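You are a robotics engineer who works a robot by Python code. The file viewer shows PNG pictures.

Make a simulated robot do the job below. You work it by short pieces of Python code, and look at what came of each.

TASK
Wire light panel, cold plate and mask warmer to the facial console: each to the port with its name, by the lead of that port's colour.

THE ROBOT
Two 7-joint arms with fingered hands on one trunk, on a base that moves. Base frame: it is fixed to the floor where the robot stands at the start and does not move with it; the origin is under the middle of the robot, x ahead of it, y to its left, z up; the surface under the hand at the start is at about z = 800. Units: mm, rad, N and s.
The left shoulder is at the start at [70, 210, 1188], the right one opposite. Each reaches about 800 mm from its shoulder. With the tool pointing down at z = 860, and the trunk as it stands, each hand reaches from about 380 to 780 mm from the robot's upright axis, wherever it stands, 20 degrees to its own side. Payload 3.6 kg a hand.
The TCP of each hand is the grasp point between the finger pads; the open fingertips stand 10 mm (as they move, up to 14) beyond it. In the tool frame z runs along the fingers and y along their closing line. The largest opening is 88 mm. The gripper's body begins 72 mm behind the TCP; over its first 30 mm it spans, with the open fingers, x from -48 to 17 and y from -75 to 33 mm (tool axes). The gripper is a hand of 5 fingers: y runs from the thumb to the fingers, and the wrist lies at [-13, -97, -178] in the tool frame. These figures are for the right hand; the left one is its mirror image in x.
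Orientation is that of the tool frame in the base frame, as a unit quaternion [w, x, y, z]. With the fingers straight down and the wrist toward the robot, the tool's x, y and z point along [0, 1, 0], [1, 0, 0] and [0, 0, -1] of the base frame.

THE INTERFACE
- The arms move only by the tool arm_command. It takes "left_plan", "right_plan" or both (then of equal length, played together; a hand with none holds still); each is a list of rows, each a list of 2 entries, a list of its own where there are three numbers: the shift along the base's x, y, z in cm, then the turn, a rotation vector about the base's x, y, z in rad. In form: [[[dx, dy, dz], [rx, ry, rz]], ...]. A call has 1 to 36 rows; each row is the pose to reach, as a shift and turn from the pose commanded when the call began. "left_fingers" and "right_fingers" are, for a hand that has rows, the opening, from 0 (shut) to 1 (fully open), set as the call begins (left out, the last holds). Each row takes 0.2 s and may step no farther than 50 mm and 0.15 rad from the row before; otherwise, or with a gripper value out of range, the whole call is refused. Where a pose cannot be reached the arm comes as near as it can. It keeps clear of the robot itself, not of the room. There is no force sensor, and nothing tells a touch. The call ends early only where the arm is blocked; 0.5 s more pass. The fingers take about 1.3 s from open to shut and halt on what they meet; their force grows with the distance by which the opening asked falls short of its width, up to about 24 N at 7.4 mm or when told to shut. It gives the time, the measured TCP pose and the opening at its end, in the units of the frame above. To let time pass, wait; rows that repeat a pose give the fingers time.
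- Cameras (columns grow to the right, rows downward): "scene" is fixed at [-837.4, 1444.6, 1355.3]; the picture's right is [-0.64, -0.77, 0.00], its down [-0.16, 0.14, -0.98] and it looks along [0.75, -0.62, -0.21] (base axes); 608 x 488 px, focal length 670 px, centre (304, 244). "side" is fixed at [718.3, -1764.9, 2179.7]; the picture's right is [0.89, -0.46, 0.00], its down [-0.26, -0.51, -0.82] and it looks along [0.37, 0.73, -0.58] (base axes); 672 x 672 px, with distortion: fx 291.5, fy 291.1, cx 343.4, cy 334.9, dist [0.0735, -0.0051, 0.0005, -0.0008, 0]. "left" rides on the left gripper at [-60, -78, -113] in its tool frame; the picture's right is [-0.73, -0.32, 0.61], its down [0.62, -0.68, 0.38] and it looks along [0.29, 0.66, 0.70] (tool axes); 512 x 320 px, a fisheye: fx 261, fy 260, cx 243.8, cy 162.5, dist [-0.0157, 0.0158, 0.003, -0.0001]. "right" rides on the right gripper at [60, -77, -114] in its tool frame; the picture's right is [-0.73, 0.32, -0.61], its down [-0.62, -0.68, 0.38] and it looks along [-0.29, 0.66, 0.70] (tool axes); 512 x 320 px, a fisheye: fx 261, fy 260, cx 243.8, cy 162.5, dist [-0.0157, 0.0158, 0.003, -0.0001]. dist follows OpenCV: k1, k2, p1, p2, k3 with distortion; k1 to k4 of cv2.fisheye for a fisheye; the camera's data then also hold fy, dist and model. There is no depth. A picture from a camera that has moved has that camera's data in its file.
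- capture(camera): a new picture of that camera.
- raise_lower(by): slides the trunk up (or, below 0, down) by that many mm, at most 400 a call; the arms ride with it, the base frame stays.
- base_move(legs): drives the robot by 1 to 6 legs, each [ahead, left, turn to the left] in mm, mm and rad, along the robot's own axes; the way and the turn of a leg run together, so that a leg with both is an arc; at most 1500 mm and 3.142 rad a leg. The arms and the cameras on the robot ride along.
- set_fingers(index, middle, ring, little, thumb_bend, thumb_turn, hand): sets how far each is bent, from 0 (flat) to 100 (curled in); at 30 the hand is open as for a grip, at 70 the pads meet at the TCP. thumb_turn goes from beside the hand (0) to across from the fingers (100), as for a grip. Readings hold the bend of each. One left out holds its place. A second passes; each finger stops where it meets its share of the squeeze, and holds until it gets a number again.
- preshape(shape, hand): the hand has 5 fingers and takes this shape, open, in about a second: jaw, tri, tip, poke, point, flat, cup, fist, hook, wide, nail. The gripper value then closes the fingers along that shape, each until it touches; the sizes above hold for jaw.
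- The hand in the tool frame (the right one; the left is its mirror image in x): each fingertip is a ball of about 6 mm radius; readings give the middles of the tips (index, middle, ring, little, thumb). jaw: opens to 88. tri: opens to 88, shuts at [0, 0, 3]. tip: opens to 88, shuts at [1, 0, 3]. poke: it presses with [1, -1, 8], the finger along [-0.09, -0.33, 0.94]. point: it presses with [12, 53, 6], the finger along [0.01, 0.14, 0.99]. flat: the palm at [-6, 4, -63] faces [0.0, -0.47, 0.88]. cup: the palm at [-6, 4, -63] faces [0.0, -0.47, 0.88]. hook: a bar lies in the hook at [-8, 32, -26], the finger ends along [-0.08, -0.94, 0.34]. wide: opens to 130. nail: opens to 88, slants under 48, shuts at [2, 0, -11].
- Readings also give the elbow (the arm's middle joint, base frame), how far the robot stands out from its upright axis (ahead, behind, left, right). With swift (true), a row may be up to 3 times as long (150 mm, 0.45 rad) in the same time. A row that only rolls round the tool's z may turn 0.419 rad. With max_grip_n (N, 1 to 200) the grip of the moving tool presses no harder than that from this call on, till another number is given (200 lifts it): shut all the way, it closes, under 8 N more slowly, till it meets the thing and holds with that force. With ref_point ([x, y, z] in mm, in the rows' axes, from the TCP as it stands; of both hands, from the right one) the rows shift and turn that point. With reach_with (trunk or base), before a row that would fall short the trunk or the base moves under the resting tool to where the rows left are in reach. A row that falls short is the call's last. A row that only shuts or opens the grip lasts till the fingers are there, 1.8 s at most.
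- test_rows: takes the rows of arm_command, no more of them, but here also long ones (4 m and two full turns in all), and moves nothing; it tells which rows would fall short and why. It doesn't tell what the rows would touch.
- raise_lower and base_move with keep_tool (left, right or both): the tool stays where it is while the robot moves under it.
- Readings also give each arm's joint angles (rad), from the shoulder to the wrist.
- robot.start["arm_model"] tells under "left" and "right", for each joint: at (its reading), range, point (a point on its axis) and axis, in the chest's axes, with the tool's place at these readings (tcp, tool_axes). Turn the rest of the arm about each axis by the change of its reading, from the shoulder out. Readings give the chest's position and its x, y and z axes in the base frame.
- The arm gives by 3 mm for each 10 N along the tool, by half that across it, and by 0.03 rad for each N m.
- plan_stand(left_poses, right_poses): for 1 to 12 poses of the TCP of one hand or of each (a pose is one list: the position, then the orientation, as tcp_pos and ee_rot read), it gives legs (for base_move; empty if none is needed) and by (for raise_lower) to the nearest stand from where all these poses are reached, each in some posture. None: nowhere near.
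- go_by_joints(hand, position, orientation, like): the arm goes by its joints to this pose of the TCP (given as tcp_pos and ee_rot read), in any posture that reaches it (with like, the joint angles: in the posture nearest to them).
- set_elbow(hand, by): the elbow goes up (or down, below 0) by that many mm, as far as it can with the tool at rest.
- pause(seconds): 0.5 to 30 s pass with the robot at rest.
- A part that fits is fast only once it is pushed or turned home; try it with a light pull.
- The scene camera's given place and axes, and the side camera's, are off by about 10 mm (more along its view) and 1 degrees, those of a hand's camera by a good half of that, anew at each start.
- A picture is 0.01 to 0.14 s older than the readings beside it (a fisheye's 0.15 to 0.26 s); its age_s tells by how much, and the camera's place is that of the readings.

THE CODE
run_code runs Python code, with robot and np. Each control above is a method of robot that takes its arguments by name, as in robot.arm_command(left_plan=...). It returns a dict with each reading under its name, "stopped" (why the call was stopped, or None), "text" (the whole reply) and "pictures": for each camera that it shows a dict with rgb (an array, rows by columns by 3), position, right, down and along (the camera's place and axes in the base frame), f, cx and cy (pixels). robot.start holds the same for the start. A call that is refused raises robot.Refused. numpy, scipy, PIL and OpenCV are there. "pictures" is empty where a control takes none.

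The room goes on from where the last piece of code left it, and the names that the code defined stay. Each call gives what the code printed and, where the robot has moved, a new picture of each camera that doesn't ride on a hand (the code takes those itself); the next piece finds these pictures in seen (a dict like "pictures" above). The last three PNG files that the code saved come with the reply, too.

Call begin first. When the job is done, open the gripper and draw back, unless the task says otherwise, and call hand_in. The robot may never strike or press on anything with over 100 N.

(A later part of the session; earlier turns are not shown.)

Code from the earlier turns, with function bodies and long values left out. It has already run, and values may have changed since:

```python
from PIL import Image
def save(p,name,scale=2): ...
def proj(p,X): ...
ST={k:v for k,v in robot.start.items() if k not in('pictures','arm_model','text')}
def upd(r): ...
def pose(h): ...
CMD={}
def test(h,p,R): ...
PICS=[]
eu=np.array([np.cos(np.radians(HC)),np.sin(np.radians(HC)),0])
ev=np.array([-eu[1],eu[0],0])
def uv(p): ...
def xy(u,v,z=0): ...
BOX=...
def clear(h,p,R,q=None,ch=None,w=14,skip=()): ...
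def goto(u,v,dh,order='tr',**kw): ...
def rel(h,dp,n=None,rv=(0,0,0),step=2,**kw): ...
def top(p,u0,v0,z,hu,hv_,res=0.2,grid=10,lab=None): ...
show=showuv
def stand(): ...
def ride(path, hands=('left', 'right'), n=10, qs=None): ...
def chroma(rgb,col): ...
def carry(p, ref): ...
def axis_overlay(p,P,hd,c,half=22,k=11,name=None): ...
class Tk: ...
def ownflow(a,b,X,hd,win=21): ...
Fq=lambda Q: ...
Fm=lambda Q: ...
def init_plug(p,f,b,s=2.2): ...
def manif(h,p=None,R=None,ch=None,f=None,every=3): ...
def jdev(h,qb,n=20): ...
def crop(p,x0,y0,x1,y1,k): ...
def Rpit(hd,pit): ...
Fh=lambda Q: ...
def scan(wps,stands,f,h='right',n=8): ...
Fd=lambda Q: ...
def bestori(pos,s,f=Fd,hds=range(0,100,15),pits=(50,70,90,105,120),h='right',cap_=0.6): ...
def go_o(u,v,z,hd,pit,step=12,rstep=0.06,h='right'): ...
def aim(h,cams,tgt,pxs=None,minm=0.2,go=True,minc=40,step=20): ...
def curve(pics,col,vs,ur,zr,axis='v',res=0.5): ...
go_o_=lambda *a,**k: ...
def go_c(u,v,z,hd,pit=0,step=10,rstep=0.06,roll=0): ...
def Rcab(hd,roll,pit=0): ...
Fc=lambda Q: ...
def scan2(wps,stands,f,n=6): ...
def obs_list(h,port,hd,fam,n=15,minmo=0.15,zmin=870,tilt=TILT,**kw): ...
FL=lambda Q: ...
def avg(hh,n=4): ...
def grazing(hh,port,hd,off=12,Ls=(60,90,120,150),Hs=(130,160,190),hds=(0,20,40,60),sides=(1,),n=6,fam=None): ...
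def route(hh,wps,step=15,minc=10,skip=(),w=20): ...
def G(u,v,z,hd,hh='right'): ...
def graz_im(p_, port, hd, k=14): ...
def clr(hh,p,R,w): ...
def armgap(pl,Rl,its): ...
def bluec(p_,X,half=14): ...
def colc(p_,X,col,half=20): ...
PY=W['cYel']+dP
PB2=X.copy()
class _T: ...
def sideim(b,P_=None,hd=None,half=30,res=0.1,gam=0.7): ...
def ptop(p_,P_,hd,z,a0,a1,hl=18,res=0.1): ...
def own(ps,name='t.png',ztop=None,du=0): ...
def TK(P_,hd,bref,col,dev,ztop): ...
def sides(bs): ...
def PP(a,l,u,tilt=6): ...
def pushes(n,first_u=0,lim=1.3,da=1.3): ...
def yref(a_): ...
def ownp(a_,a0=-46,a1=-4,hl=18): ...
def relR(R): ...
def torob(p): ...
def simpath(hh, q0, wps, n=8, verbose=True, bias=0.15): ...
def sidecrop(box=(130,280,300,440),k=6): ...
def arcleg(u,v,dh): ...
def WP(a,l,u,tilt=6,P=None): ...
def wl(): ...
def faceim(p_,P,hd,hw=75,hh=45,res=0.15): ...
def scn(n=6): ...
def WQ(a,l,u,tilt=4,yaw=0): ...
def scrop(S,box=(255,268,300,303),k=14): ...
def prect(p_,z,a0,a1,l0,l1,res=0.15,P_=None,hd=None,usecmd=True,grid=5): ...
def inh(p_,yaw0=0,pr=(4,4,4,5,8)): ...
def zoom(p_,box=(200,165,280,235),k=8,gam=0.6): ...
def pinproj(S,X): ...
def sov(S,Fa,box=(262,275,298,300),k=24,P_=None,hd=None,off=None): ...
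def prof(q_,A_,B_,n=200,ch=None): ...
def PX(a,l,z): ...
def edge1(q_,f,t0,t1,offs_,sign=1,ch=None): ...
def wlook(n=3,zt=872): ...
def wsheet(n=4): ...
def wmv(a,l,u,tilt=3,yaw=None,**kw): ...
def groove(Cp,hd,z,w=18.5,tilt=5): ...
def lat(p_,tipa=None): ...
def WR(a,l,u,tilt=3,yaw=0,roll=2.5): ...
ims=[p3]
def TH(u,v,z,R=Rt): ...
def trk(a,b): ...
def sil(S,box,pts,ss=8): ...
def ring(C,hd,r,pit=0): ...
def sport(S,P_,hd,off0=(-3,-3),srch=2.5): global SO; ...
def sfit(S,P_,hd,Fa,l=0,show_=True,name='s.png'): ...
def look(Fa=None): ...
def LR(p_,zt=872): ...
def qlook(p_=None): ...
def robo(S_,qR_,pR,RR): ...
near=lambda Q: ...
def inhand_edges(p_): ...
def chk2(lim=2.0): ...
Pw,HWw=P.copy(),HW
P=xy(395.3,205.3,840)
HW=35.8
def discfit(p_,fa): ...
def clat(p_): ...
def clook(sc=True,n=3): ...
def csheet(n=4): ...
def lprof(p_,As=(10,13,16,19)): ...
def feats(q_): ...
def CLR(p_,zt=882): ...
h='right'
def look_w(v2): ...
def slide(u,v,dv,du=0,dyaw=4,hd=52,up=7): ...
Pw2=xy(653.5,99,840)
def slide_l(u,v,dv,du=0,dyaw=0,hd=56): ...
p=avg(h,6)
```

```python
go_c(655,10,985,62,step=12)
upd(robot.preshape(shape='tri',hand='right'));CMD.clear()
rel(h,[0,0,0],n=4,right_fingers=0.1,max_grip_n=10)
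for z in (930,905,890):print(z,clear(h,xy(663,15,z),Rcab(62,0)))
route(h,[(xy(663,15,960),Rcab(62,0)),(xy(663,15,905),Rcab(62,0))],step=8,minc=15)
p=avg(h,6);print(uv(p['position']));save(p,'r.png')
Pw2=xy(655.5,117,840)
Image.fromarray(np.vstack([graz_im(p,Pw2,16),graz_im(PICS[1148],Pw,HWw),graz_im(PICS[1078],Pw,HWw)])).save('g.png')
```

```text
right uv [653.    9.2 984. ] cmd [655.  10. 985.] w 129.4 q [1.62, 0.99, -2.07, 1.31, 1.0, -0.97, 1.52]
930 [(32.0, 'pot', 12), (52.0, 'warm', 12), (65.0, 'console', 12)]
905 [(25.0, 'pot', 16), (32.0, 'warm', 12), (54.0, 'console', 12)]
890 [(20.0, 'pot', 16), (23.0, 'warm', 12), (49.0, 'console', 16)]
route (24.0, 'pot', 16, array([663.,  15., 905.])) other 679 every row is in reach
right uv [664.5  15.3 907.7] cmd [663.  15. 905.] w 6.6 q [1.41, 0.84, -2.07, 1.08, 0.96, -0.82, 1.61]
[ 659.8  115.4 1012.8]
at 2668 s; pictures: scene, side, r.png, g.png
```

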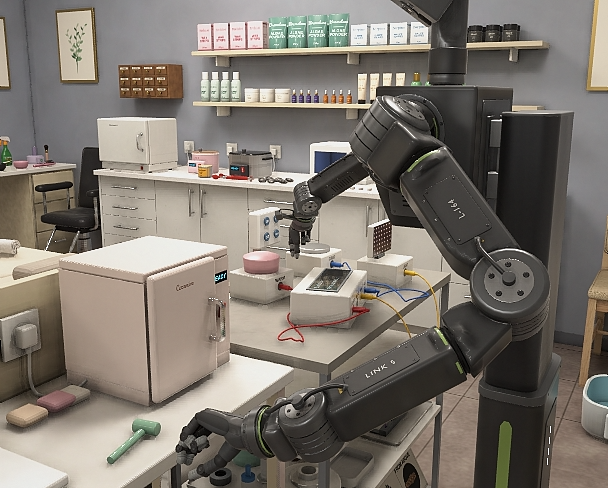

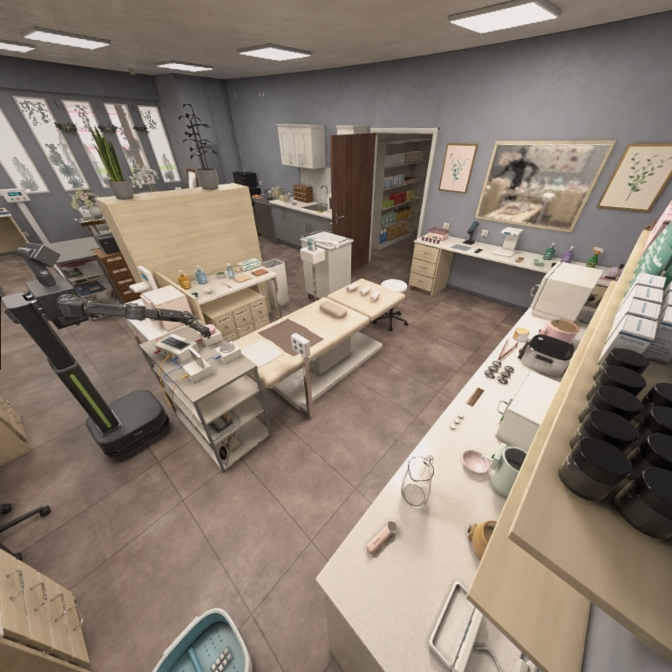

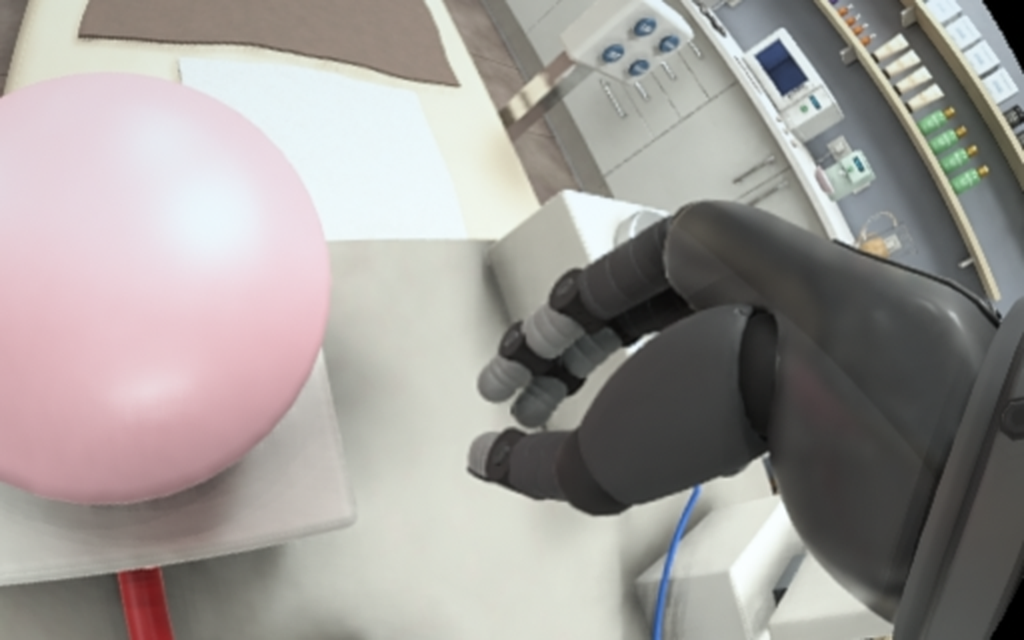

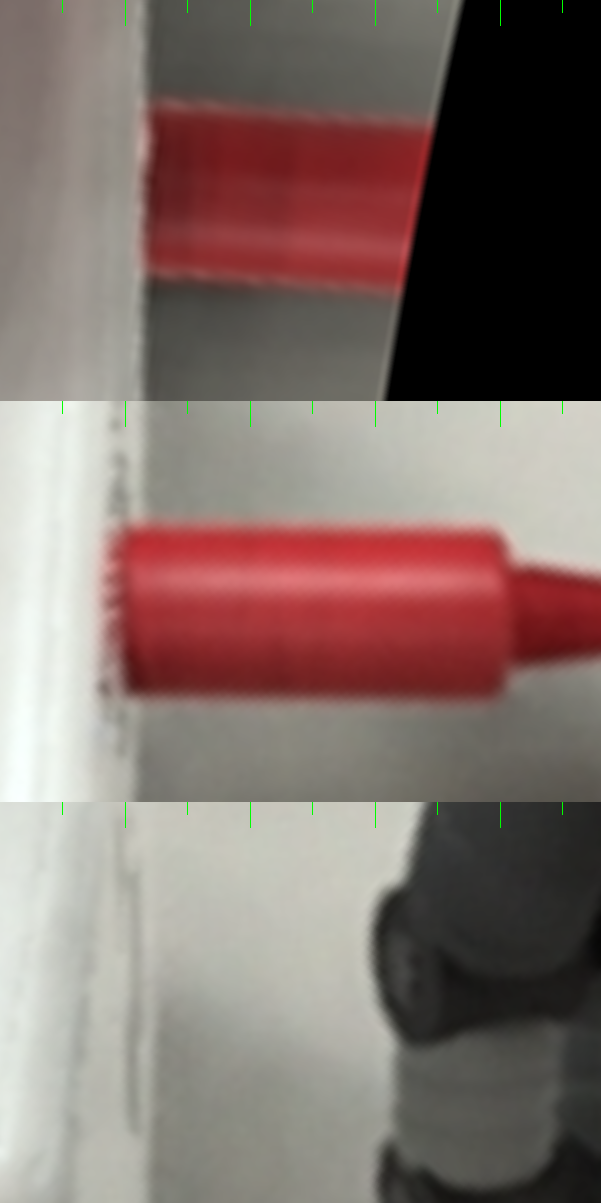

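```python
route(h,[(xy(645,55,925),Rcab(56,0))],step=8,minc=15)
p=avg(h,6);print(uv(p['position']));save(p,'r.png')
Image.fromarray(np.vstack([graz_im(p,Pw2,16),graz_im(PICS[1148],Pw,HWw)])).save('g.png')
```

```text
route (10.0, 'pot', 0, array([645.,  55., 925.])) other 650 every row is in reach
Traceback (most recent call last):
  File "code504", line 1, in <module>
    route(h,[(xy(645,55,925),Rcab(56,0))],step=8,minc=15)
    ~~~~~^^^^^^^^^^^^^^^^^^^^^^^^^^^^^^^^^^^^^^^^^^^^^^^^
  File "code220", line 11, in route
    if worst[0]<minc or w2<25 or not t.startswith('every'):raise RuntimeError('route refused')
                                                           ^^^^^^^^^^^^^^^^^^^^^^^^^^^^^^^^^^^
RuntimeError: route refused
at 2668 s; pictures: scene, side
```

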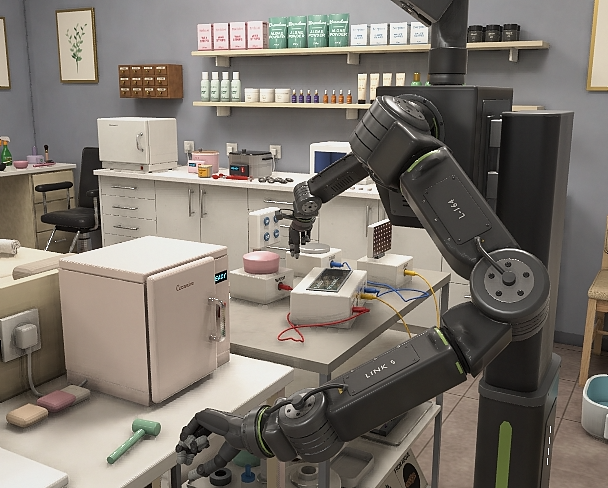

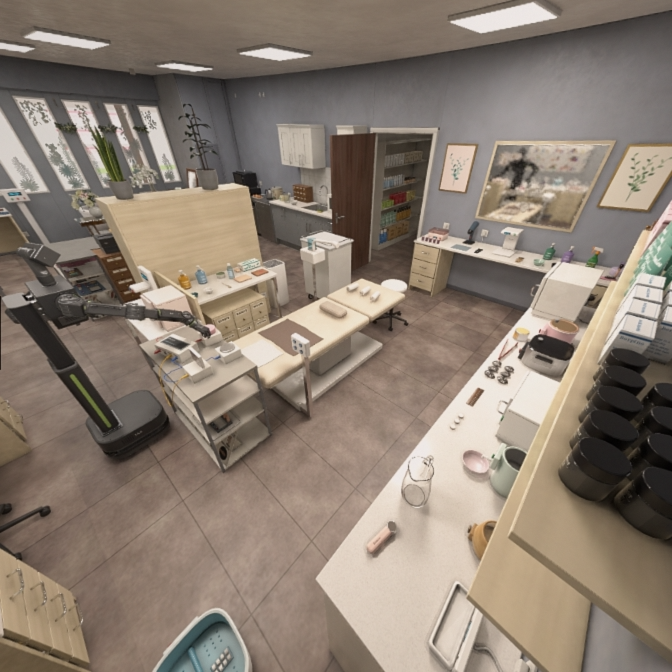

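```python
route(h,[(xy(655,15,940),Rcab(60,0)),(xy(640,65,942),Rcab(56,0))],step=8,minc=15)
p=avg(h,6);print(uv(p['position']));save(p,'r.png')
Image.fromarray(np.vstack([graz_im(p,Pw2,16),graz_im(PICS[1148],Pw,HWw)])).save('g.png')
```

```text
route (17.0, 'pot', 0, array([640.,  65., 942.])) other 635 every row is in reach
right uv [642.2  66.8 943.3] cmd [640.  65. 942.] w 6.6 q [1.53, 0.89, -2.08, 1.39, 0.9, -1.09, 1.84]
[ 647.2  167.7 1049.1]
at 2671 s; pictures: scene, side, r.png, g.png
```

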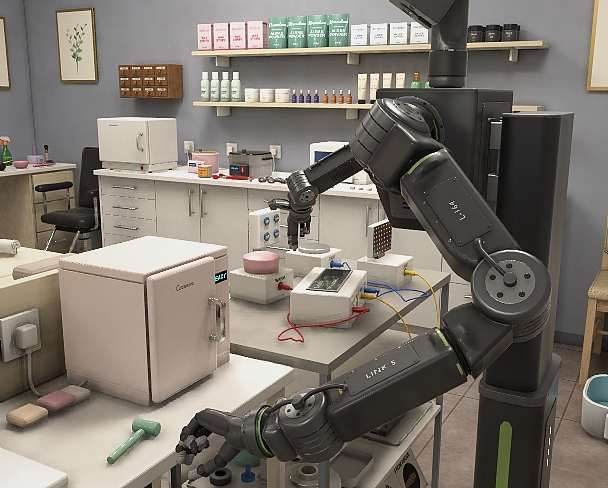

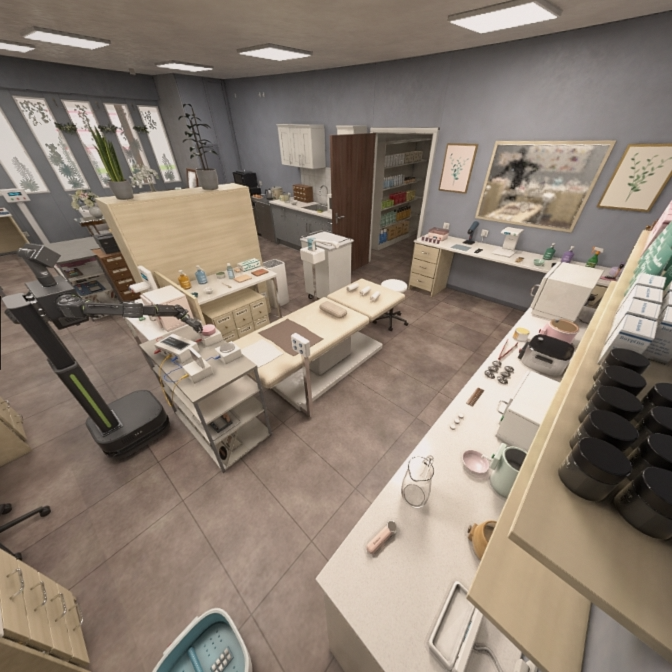

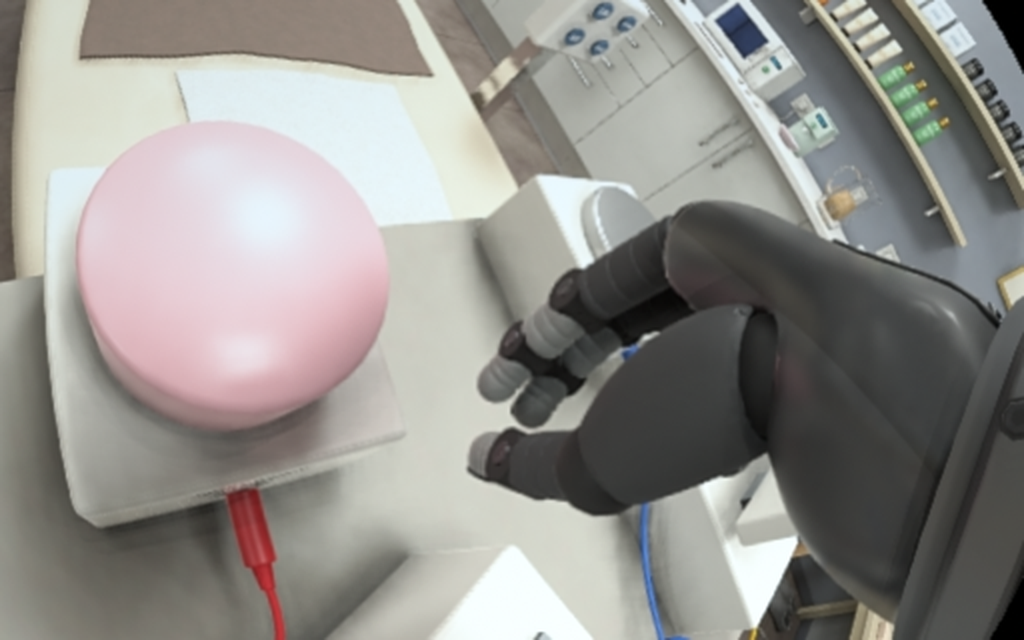

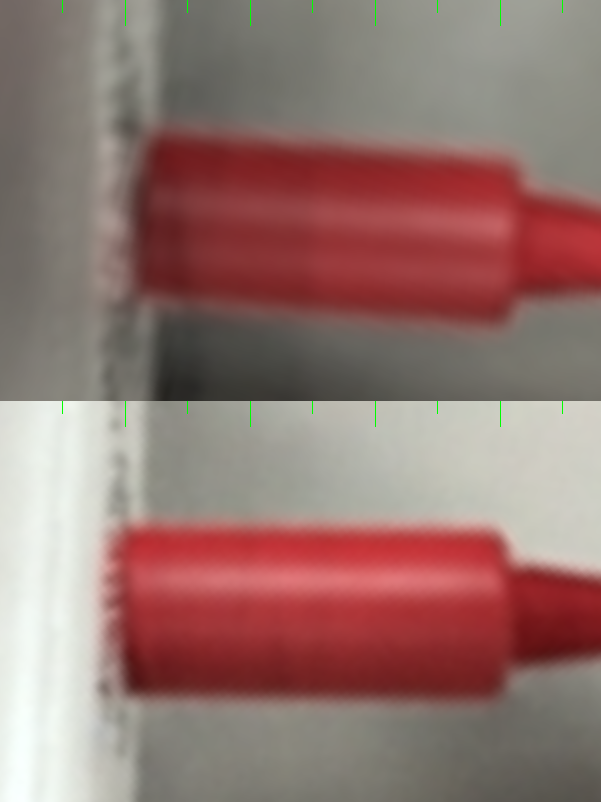

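```python
route(h,[(xy(630,40,1020),Rcab(56,0))],step=12,minc=15)
for tgt in [(610,-150,1030,66),(610,-120,1020,66),(600,-100,1010,66)]:
    print(tgt,test(h,xy(*tgt[:3]),Rcab(tgt[3],0))[:60],clear(h,xy(*tgt[:3]),Rcab(tgt[3],0)))
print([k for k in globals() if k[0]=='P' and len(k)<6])
```

```text
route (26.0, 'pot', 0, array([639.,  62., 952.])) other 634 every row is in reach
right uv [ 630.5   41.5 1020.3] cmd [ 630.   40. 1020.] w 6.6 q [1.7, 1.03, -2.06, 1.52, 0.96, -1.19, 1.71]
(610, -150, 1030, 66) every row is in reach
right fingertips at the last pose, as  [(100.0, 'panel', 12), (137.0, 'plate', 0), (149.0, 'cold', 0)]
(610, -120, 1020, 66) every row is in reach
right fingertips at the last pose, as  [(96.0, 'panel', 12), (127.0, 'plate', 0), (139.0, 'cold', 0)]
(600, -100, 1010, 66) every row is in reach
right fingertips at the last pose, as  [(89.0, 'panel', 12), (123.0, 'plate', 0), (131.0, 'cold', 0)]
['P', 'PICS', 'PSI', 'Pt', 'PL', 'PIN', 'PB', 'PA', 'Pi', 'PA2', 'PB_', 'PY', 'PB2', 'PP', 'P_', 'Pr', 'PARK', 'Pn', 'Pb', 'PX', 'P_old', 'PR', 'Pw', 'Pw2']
at 2673 s; pictures: scene, side
```

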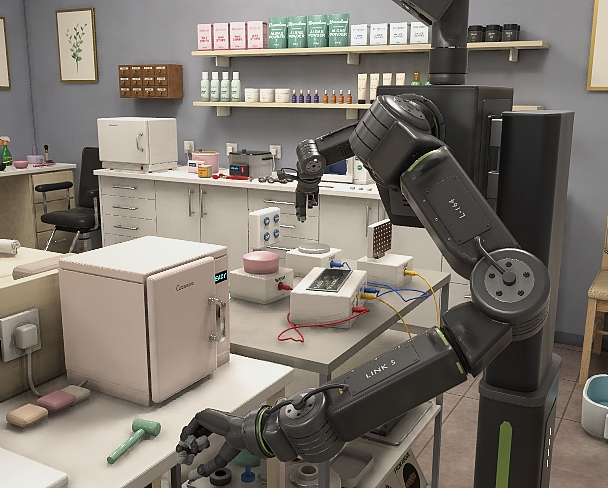

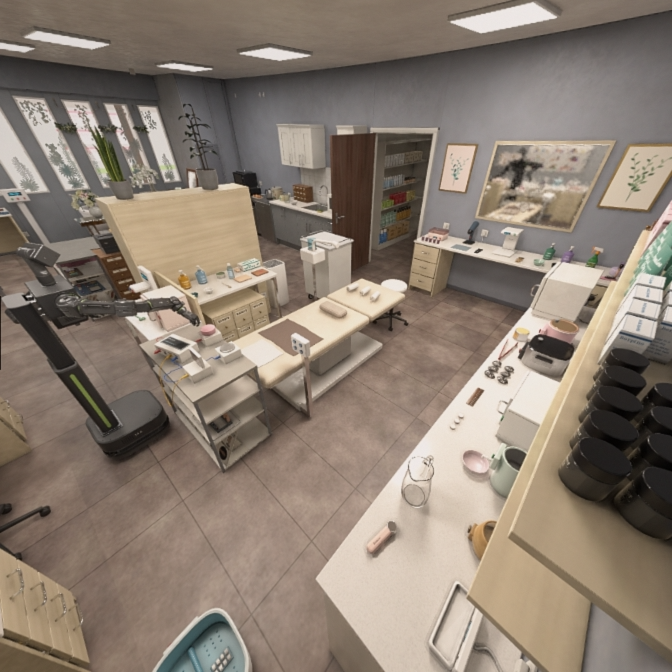

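```python
route(h,[(xy(645,-130,1000),Rcab(66,0))],step=14,minc=40)
p=avg(h,6);print(uv(p['position']));save(p,'r.png')
Image.fromarray(graz_im(p,xy(639.6,-174.8,840),18.7)).save('g.png')
Image.fromarray(top(p,690,-178,872,100,100,res=0.4)).save('t.png')
```

```text
route (102.0, 'pot', 12, array([ 632.,   19., 1018.])) other 653 every row is in reach
right uv [ 648.5 -129.8 1002.9] cmd [ 645. -130. 1000.] w 6.6 q [1.5, 1.03, -1.95, 0.85, 1.32, -0.72, 0.88]
[ 634.2  -30.9 1106.8]
at 2676 s; pictures: scene, side, r.png, g.png, t.png
```

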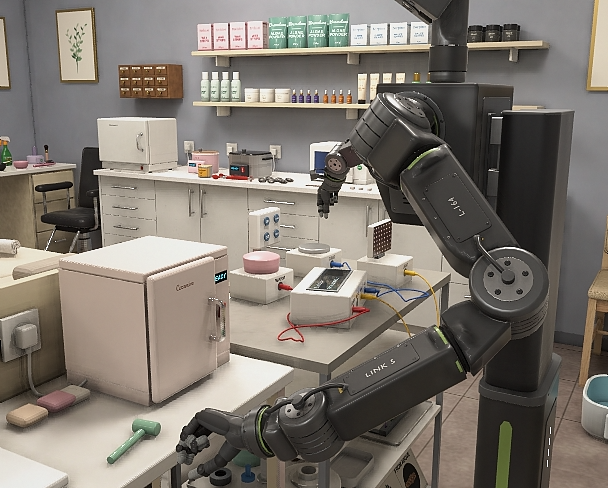

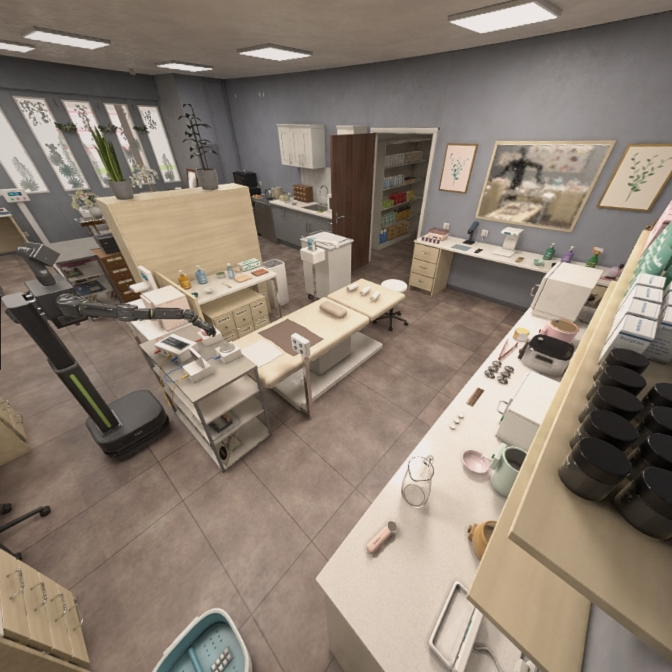

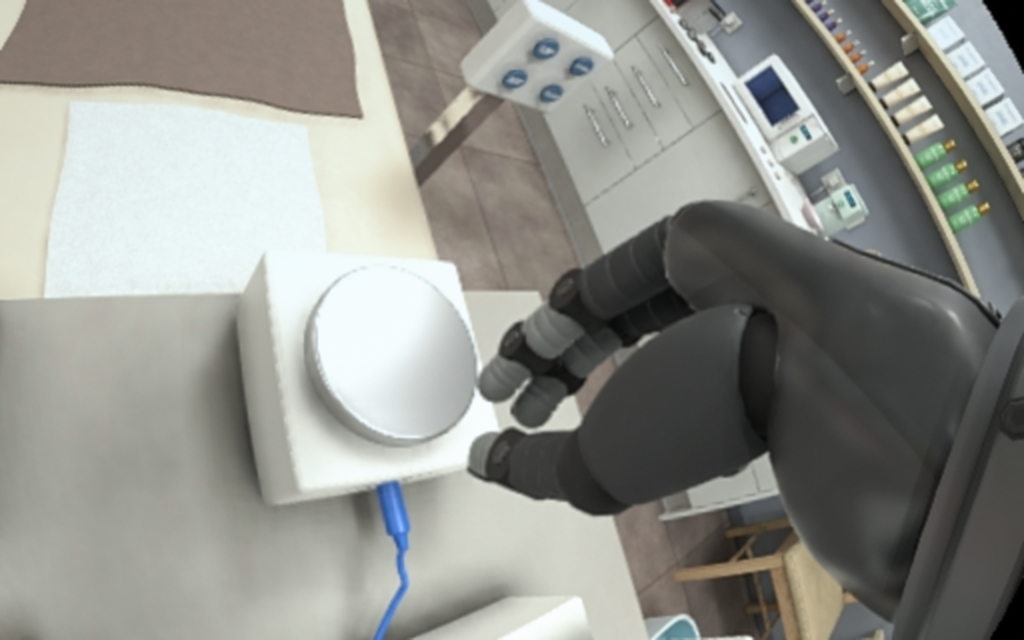

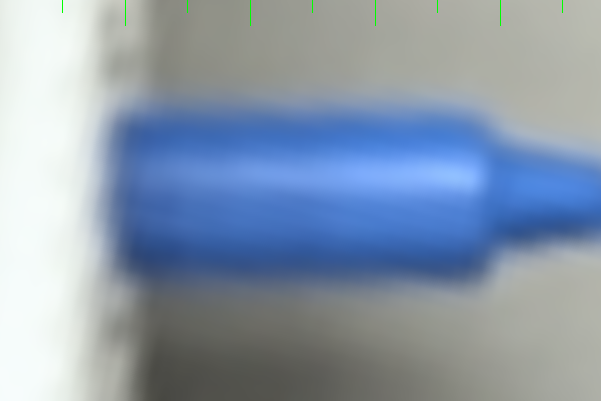

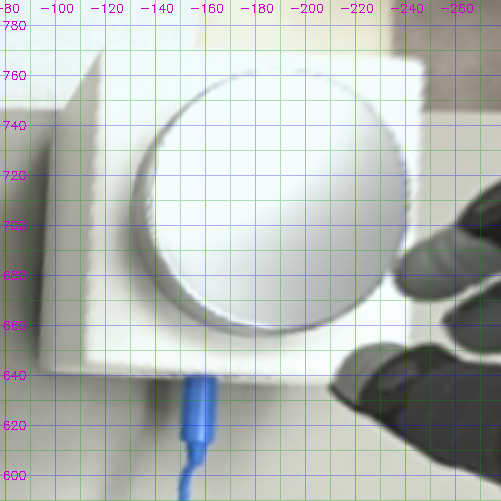

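```python
route(h,[(xy(600,-80,1060),Rcab(60,0)),(xy(480,-100,1060),Rcab(52,0))],step=14,minc=40)
p=avg(h,6);save(p,'r0.png');pA=p
Image.fromarray(top(p,500,-150,802,170,170,res=0.4,grid=20,lab=40)).save('t.png')
route(h,[(xy(395,-140,1040),Rcab(52,0))],step=14,minc=40)
p=avg(h,6);print(uv(p['position']));save(p,'r.png');pB=p
Image.fromarray(graz_im(p,xy(408.3,-194.2,840),20.2)).save('g.png')
```

```text
route (71.0, 'panel', 8, array([ 480., -100., 1060.])) other 674 every row is in reach
right uv [ 480.8  -96.7 1060.5] cmd [ 480. -100. 1060.] w 6.6 q [1.71, 1.65, -1.88, 1.81, 0.87, -1.22, 1.38]
route (67.0, 'panel', 0, array([ 448., -115., 1052.])) other 676 every row is in reach
right uv [ 398.  -139.6 1042.5] cmd [ 395. -140. 1040.] w 6.6 q [1.74, 1.92, -1.93, 1.88, 0.84, -1.11, 1.22]
[ 410.4  -40.9 1148.4]
at 2683 s; pictures: scene, side, t.png, r.png, g.png
```

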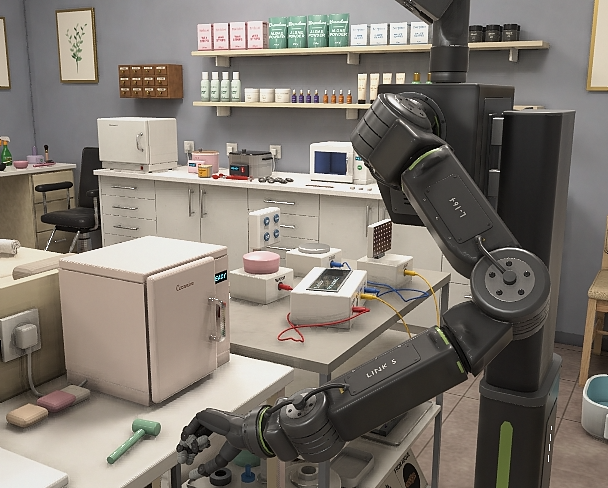

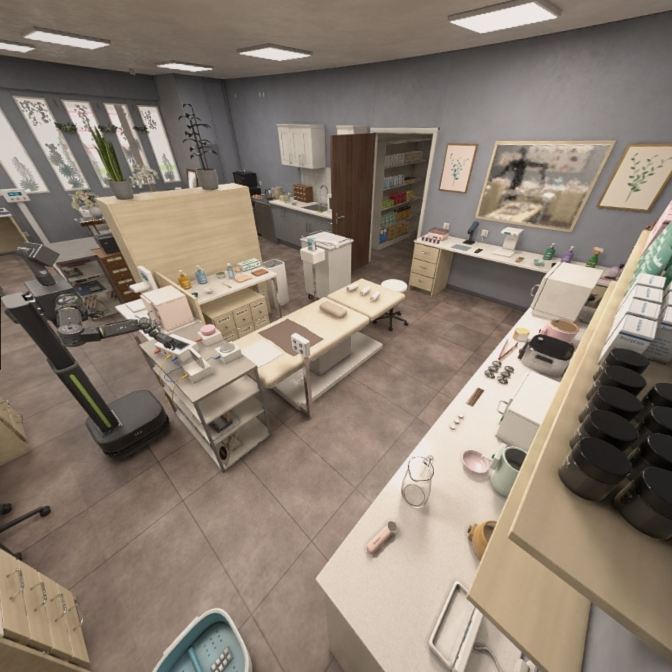

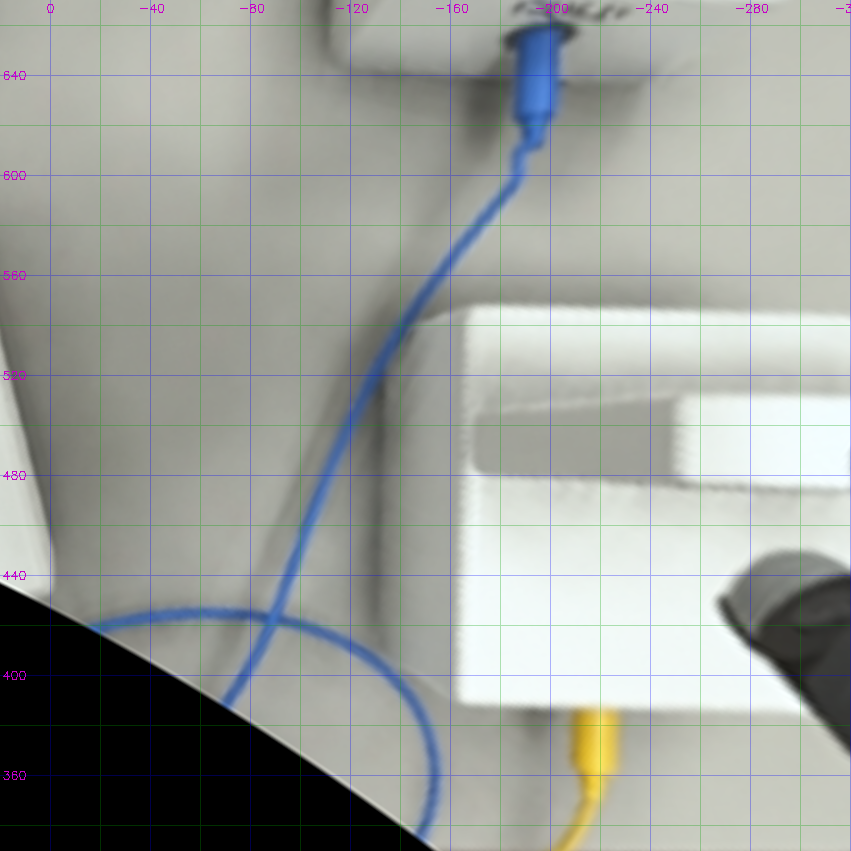

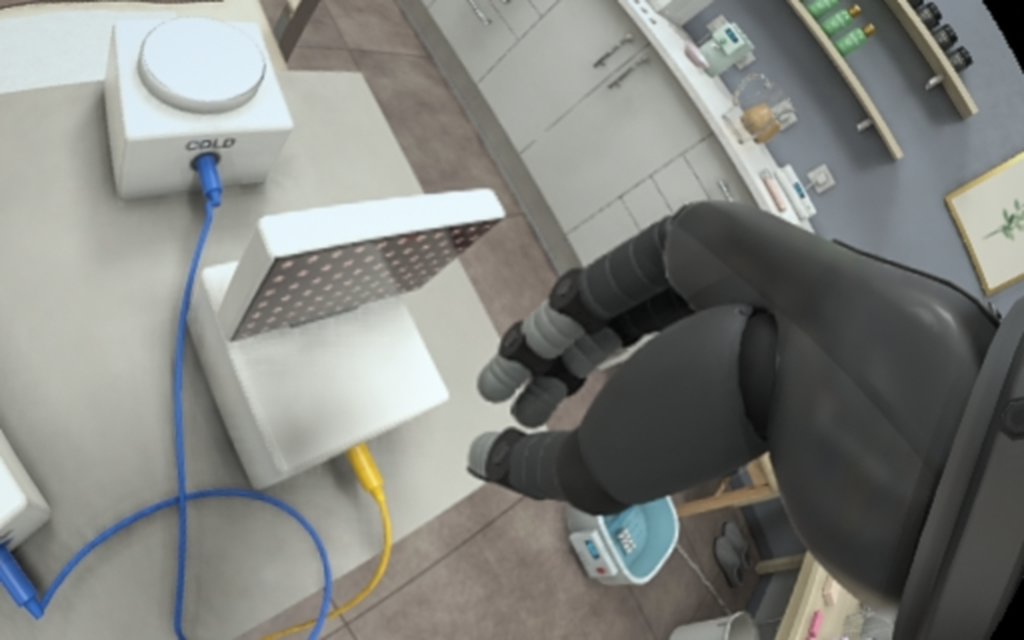

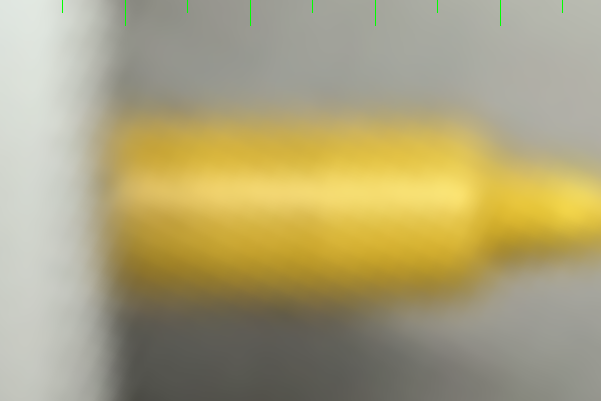

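```python
c0=xy(514,-204,872);out=[]
for q in PICS[:60]:
    if q.get('hand'):
        px=proj(q,c0[None])[0];d=np.linalg.norm(q['position']-c0)
        if 40<px[0]<470 and 30<px[1]<290 and d<480 and (c0-q['position'])@q['along']>0: out.append(q['id']);print(q['id'],q['hand'],uv(q['position']).round(),px.round(),round(d))
ims=[top(PICS[i],495,-200,872,110,110,res=0.45) for i in out[:4]]+[top(pA,495,-200,872,110,110,res=0.45),top(pB,495,-200,872,110,110,res=0.45)]
while len(ims)%3:ims.append(ims[-1]*0)
Image.fromarray(np.vstack([np.hstack(ims[i:i+3]) for i in range(0,len(ims),3)])).save('t.png')
```

```text
Traceback (most recent call last):
  File "code509", line 5, in <module>
    if 40<px[0]<470 and 30<px[1]<290 and d<480 and (c0-q['position'])@q['along']>0: out.append(q['id']);print(q['id'],q['hand'],uv(q['position']).round(),px.round(),round(d))
          ~~^^^
IndexError: invalid index to scalar variable.
at 2683 s; pictures: none, as the robot has not moved
```

```python
c0=xy(514,-204,872);out=[]
for q in PICS[:60]:
    if q.get('hand'):
        px=np.ravel(proj(q,c0[None]));d=np.linalg.norm(q['position']-c0)
        if 40<px[0]<470 and 30<px[1]<290 and d<520 and (c0-q['position'])@q['along']>0: out.append(q['id']);print(q['id'],q['hand'],uv(q['position']).round(),px.round(),round(d))
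ims=[top(PICS[i],495,-200,872,110,110,res=0.45) for i in out[:4]]+[top(pA,495,-200,872,110,110,res=0.45),top(pB,495,-200,872,110,110,res=0.45)]
while len(ims)%3:ims.append(ims[-1]*0)
Image.fromarray(np.vstack([np.hstack(ims[i:i+3]) for i in range(0,len(ims),3)])).save('t.png')
```

```text
1 right [ 472. -132. 1202.] [130. 255.] 341
3 right [ 364.  101. 1203.] [283. 286.] 475
4 right [ 216.   26. 1035.] [375. 239.] 411
6 right [ 331. -175. 1197.] [124. 144.] 375
7 right [ 422. -354. 1168.] [ 89. 127.] 344
8 right [ 414. -389. 1066.] [133.  59.] 286
19 right [ 251.   -4. 1126.] [304. 224.] 417
20 right [ 208.    6. 1021.] [359. 253.] 400
22 right [ 265.  158. 1048.] [319. 189.] 474
24 right [ 257. -154. 1042.] [154.  69.] 312
25 right [ 249. -285. 1047.] [210.  47.] 328
26 right [ 283. -270. 1209.] [170. 147.] 413
27 right [ 284. -269. 1208.] [170. 147.] 412
28 right [ 284. -269. 1208.] [170. 147.] 412
29 right [ 284. -269. 1208.] [170. 147.] 412
41 right [ 621.   34. 1096.] [292. 235.] 344
42 right [ 429. -201. 1179.] [109. 217.] 318
43 right [ 467. -222. 1174.] [ 86. 234.] 306
44 right [ 454. -127. 1064.] [191. 263.] 215
45 right [ 454. -129. 1066.] [188. 263.] 216
46 right [ 454. -129. 1064.] [189. 264.] 214
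47 right [ 452. -130. 1065.] [188. 260.] 216
48 right [ 456. -131. 1065.] [187. 264.] 214
49 right [ 456. -129. 1066.] [189. 264.] 216
50 right [ 456. -129. 1066.] [189. 265.] 216
51 right [ 458. -132. 1066.] [186. 265.] 215
52 right [ 457. -131. 1067.] [187. 264.] 216
53 right [ 456. -131. 1069.] [186. 264.] 218
54 right [ 454. -127. 1086.] [182. 266.] 235
55 right [ 394. -150. 1091.] [193. 210.] 256
56 right [ 408. -128. 1068.] [213. 230.] 236
57 right [ 416. -129. 1144.] [175. 246.] 299
at 2683 s; pictures: t.png
```

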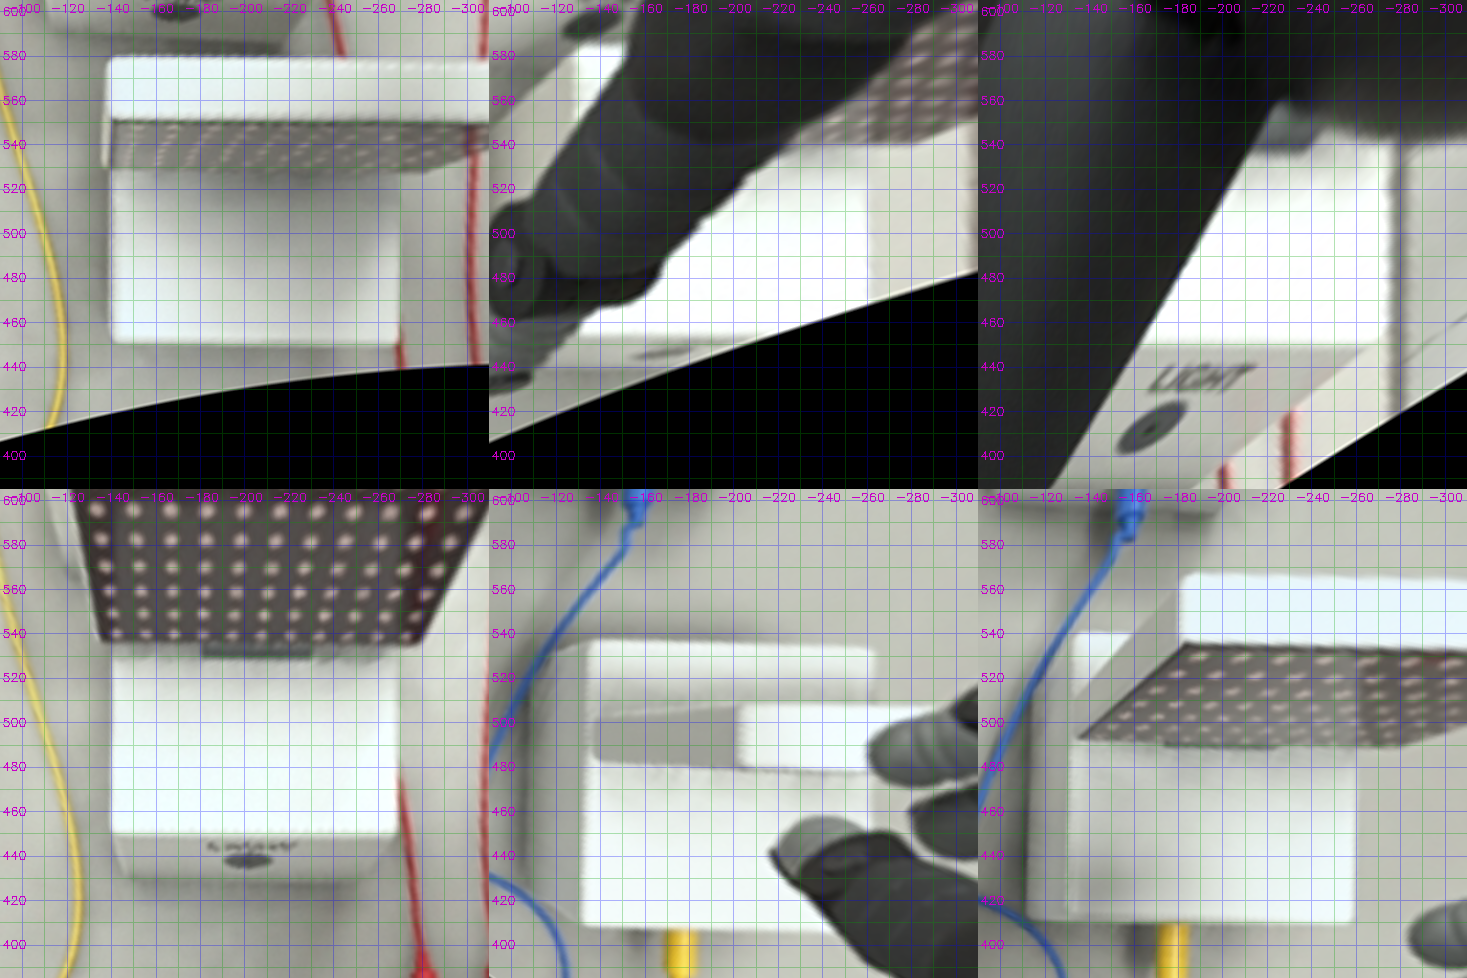

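```python
route(h,[(xy(400,-20,1030),Rcab(55,0)),(xy(410,0,950),Rcab(58,0))],step=12,minc=30)
p=avg(h,6);print(uv(p['position']));save(p,'r.png');pC=p
print([ (k,uv(globals()[k]).round(1)) for k in ('PY','PB2','PR','P','Pb','Pr') if np.shape(globals()[k])==(3,)])
Image.fromarray(top(p,400,115,840,75,130,res=0.22)).save('t.png')
```

```text
route (61.0, 'console', 0, array([410.,  -0., 950.])) other 577 every row is in reach
right uv [411.5   1.7 952.6] cmd [410.  -0. 950.] w 6.6 q [1.62, 1.68, -2.24, 2.13, 0.47, -1.13, 1.85]
[ 413.1  100.8 1059.1]
[('PY', array([424. ,  92.5, 840. ])), ('PB2', array([438.2,  36.1, 840. ])), ('PR', array([395.3, 205. , 841.1])), ('P', array([395.3, 205.3, 840. ]))]
at 2688 s; pictures: scene, side, r.png, t.png
```

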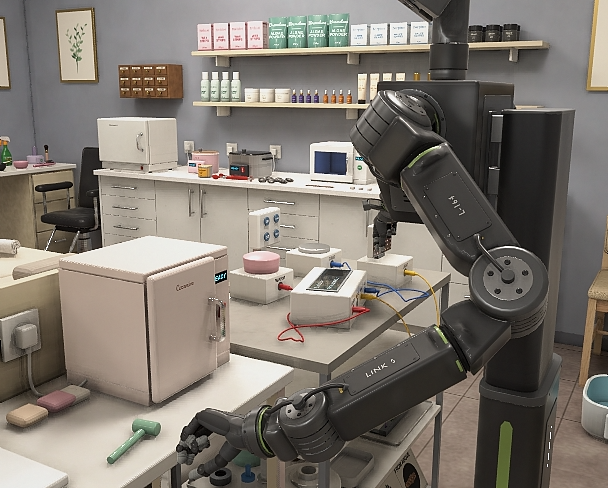

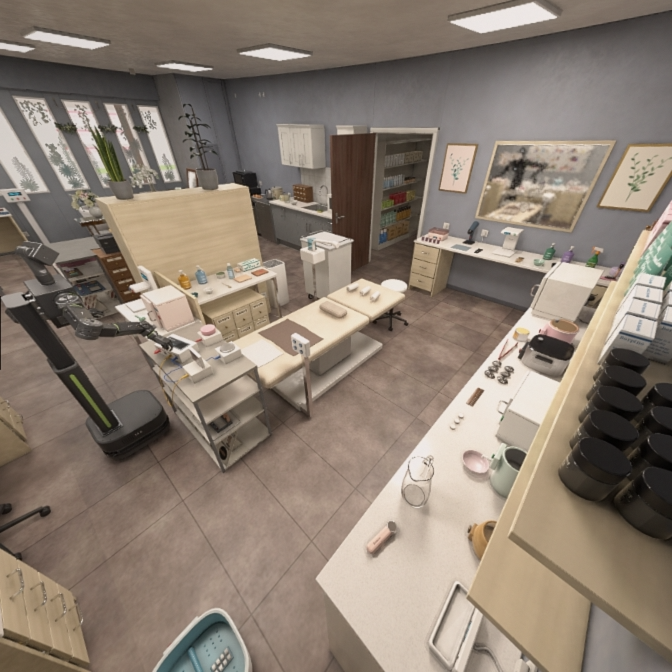

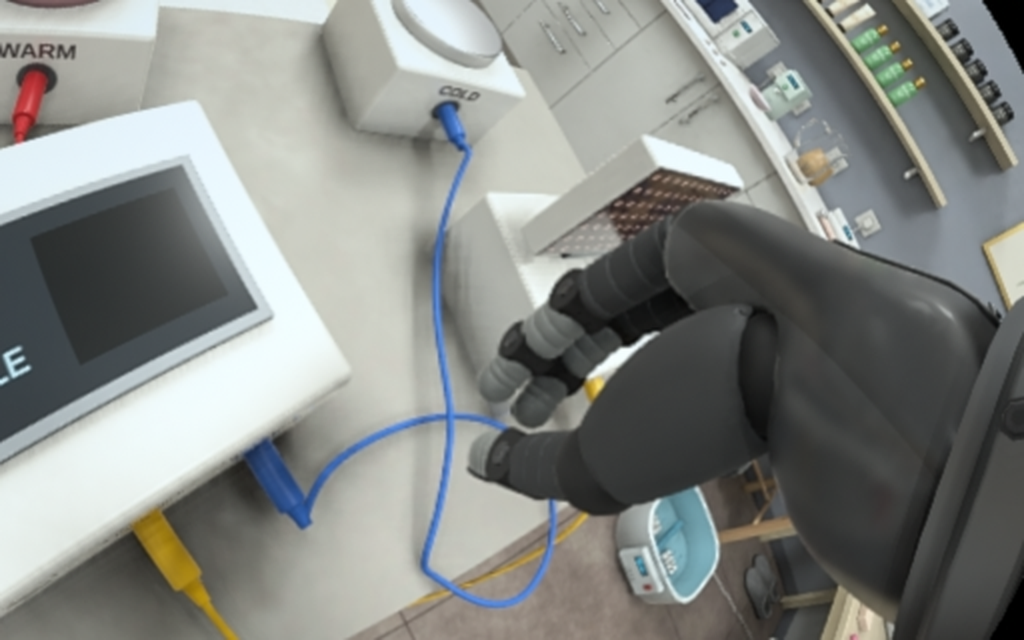

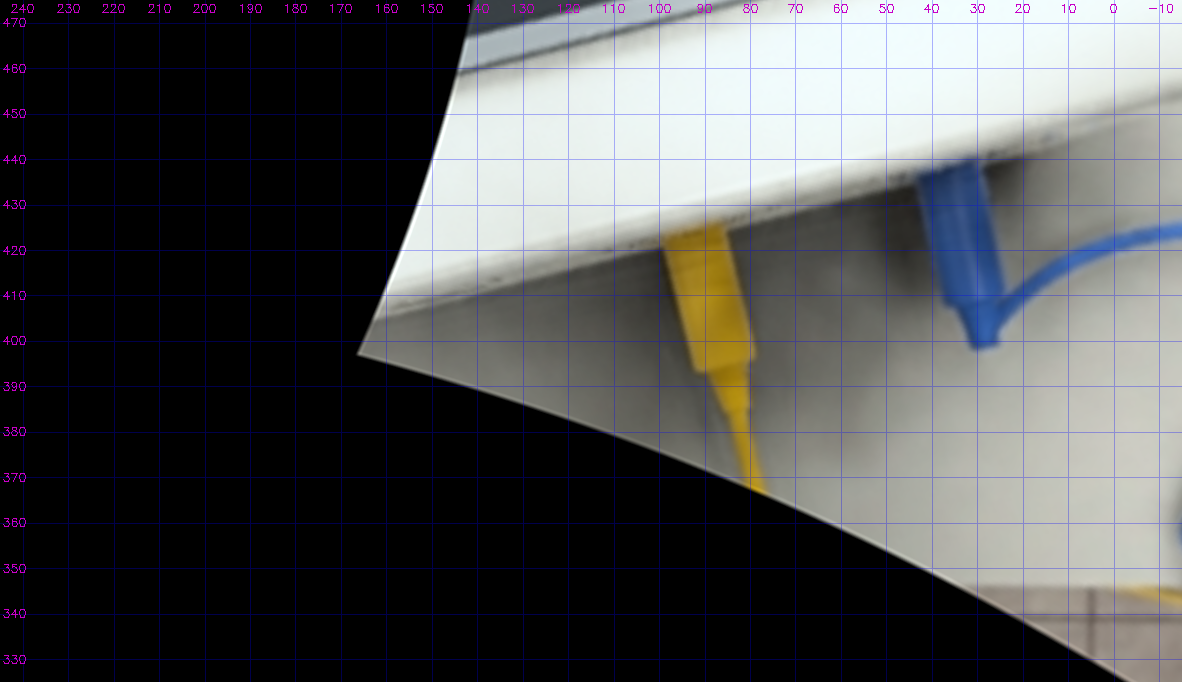

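```python
route(h,[(xy(410,40,975),Rcab(55,0))],step=12,minc=30)
ride([(-60,540,0,stand()[3])],hands=('left',))
goto(-60,540,0,keep_tool='right');show(h)
route(h,[(xy(378,150,945),Rcab(55,0))],step=12,minc=30)
p=avg(h,6);print(uv(p['position']));save(p,'r.png');pD=p
Image.fromarray(np.vstack([graz_im(p,P,HW),graz_im(pC,PY,HW),graz_im(pC,PB2,HW)])).save('g.png')
```

```text
route (64.0, 'console', 0, array([410.,   5., 953.])) other 536 every row is in reach
right uv [413.   42.3 976. ] cmd [410.  40. 975.] w 6.6 q [1.62, 1.62, -2.2, 2.26, 0.51, -1.32, 1.95]
  to [-60.0, 540.0, 0.0, 1300.0] left (144.0, 'ltable', 0, np.float64(0.0)) tcp [ 166. 1047.  860.]
base None [-252.8, 473.8, 0.377]
 at uv [-61.6 533.5] dh 0.1005088764320341
right uv [412.   41.2 976.5] cmd None w 6.6 q [1.62, 1.36, -2.09, 1.78, 0.75, -1.12, 1.76]
route (55.0, 'console', 0, array([378., 150., 945.])) other 533 every row is in reach
right uv [375.7 149.3 944.8] cmd [378. 150. 945.] w 6.6 q [1.53, 1.24, -2.13, 2.04, 0.63, -1.32, 2.12]
[ 384.1  247.1 1052.6]
at 2695 s; pictures: scene, side, r.png, g.png
```

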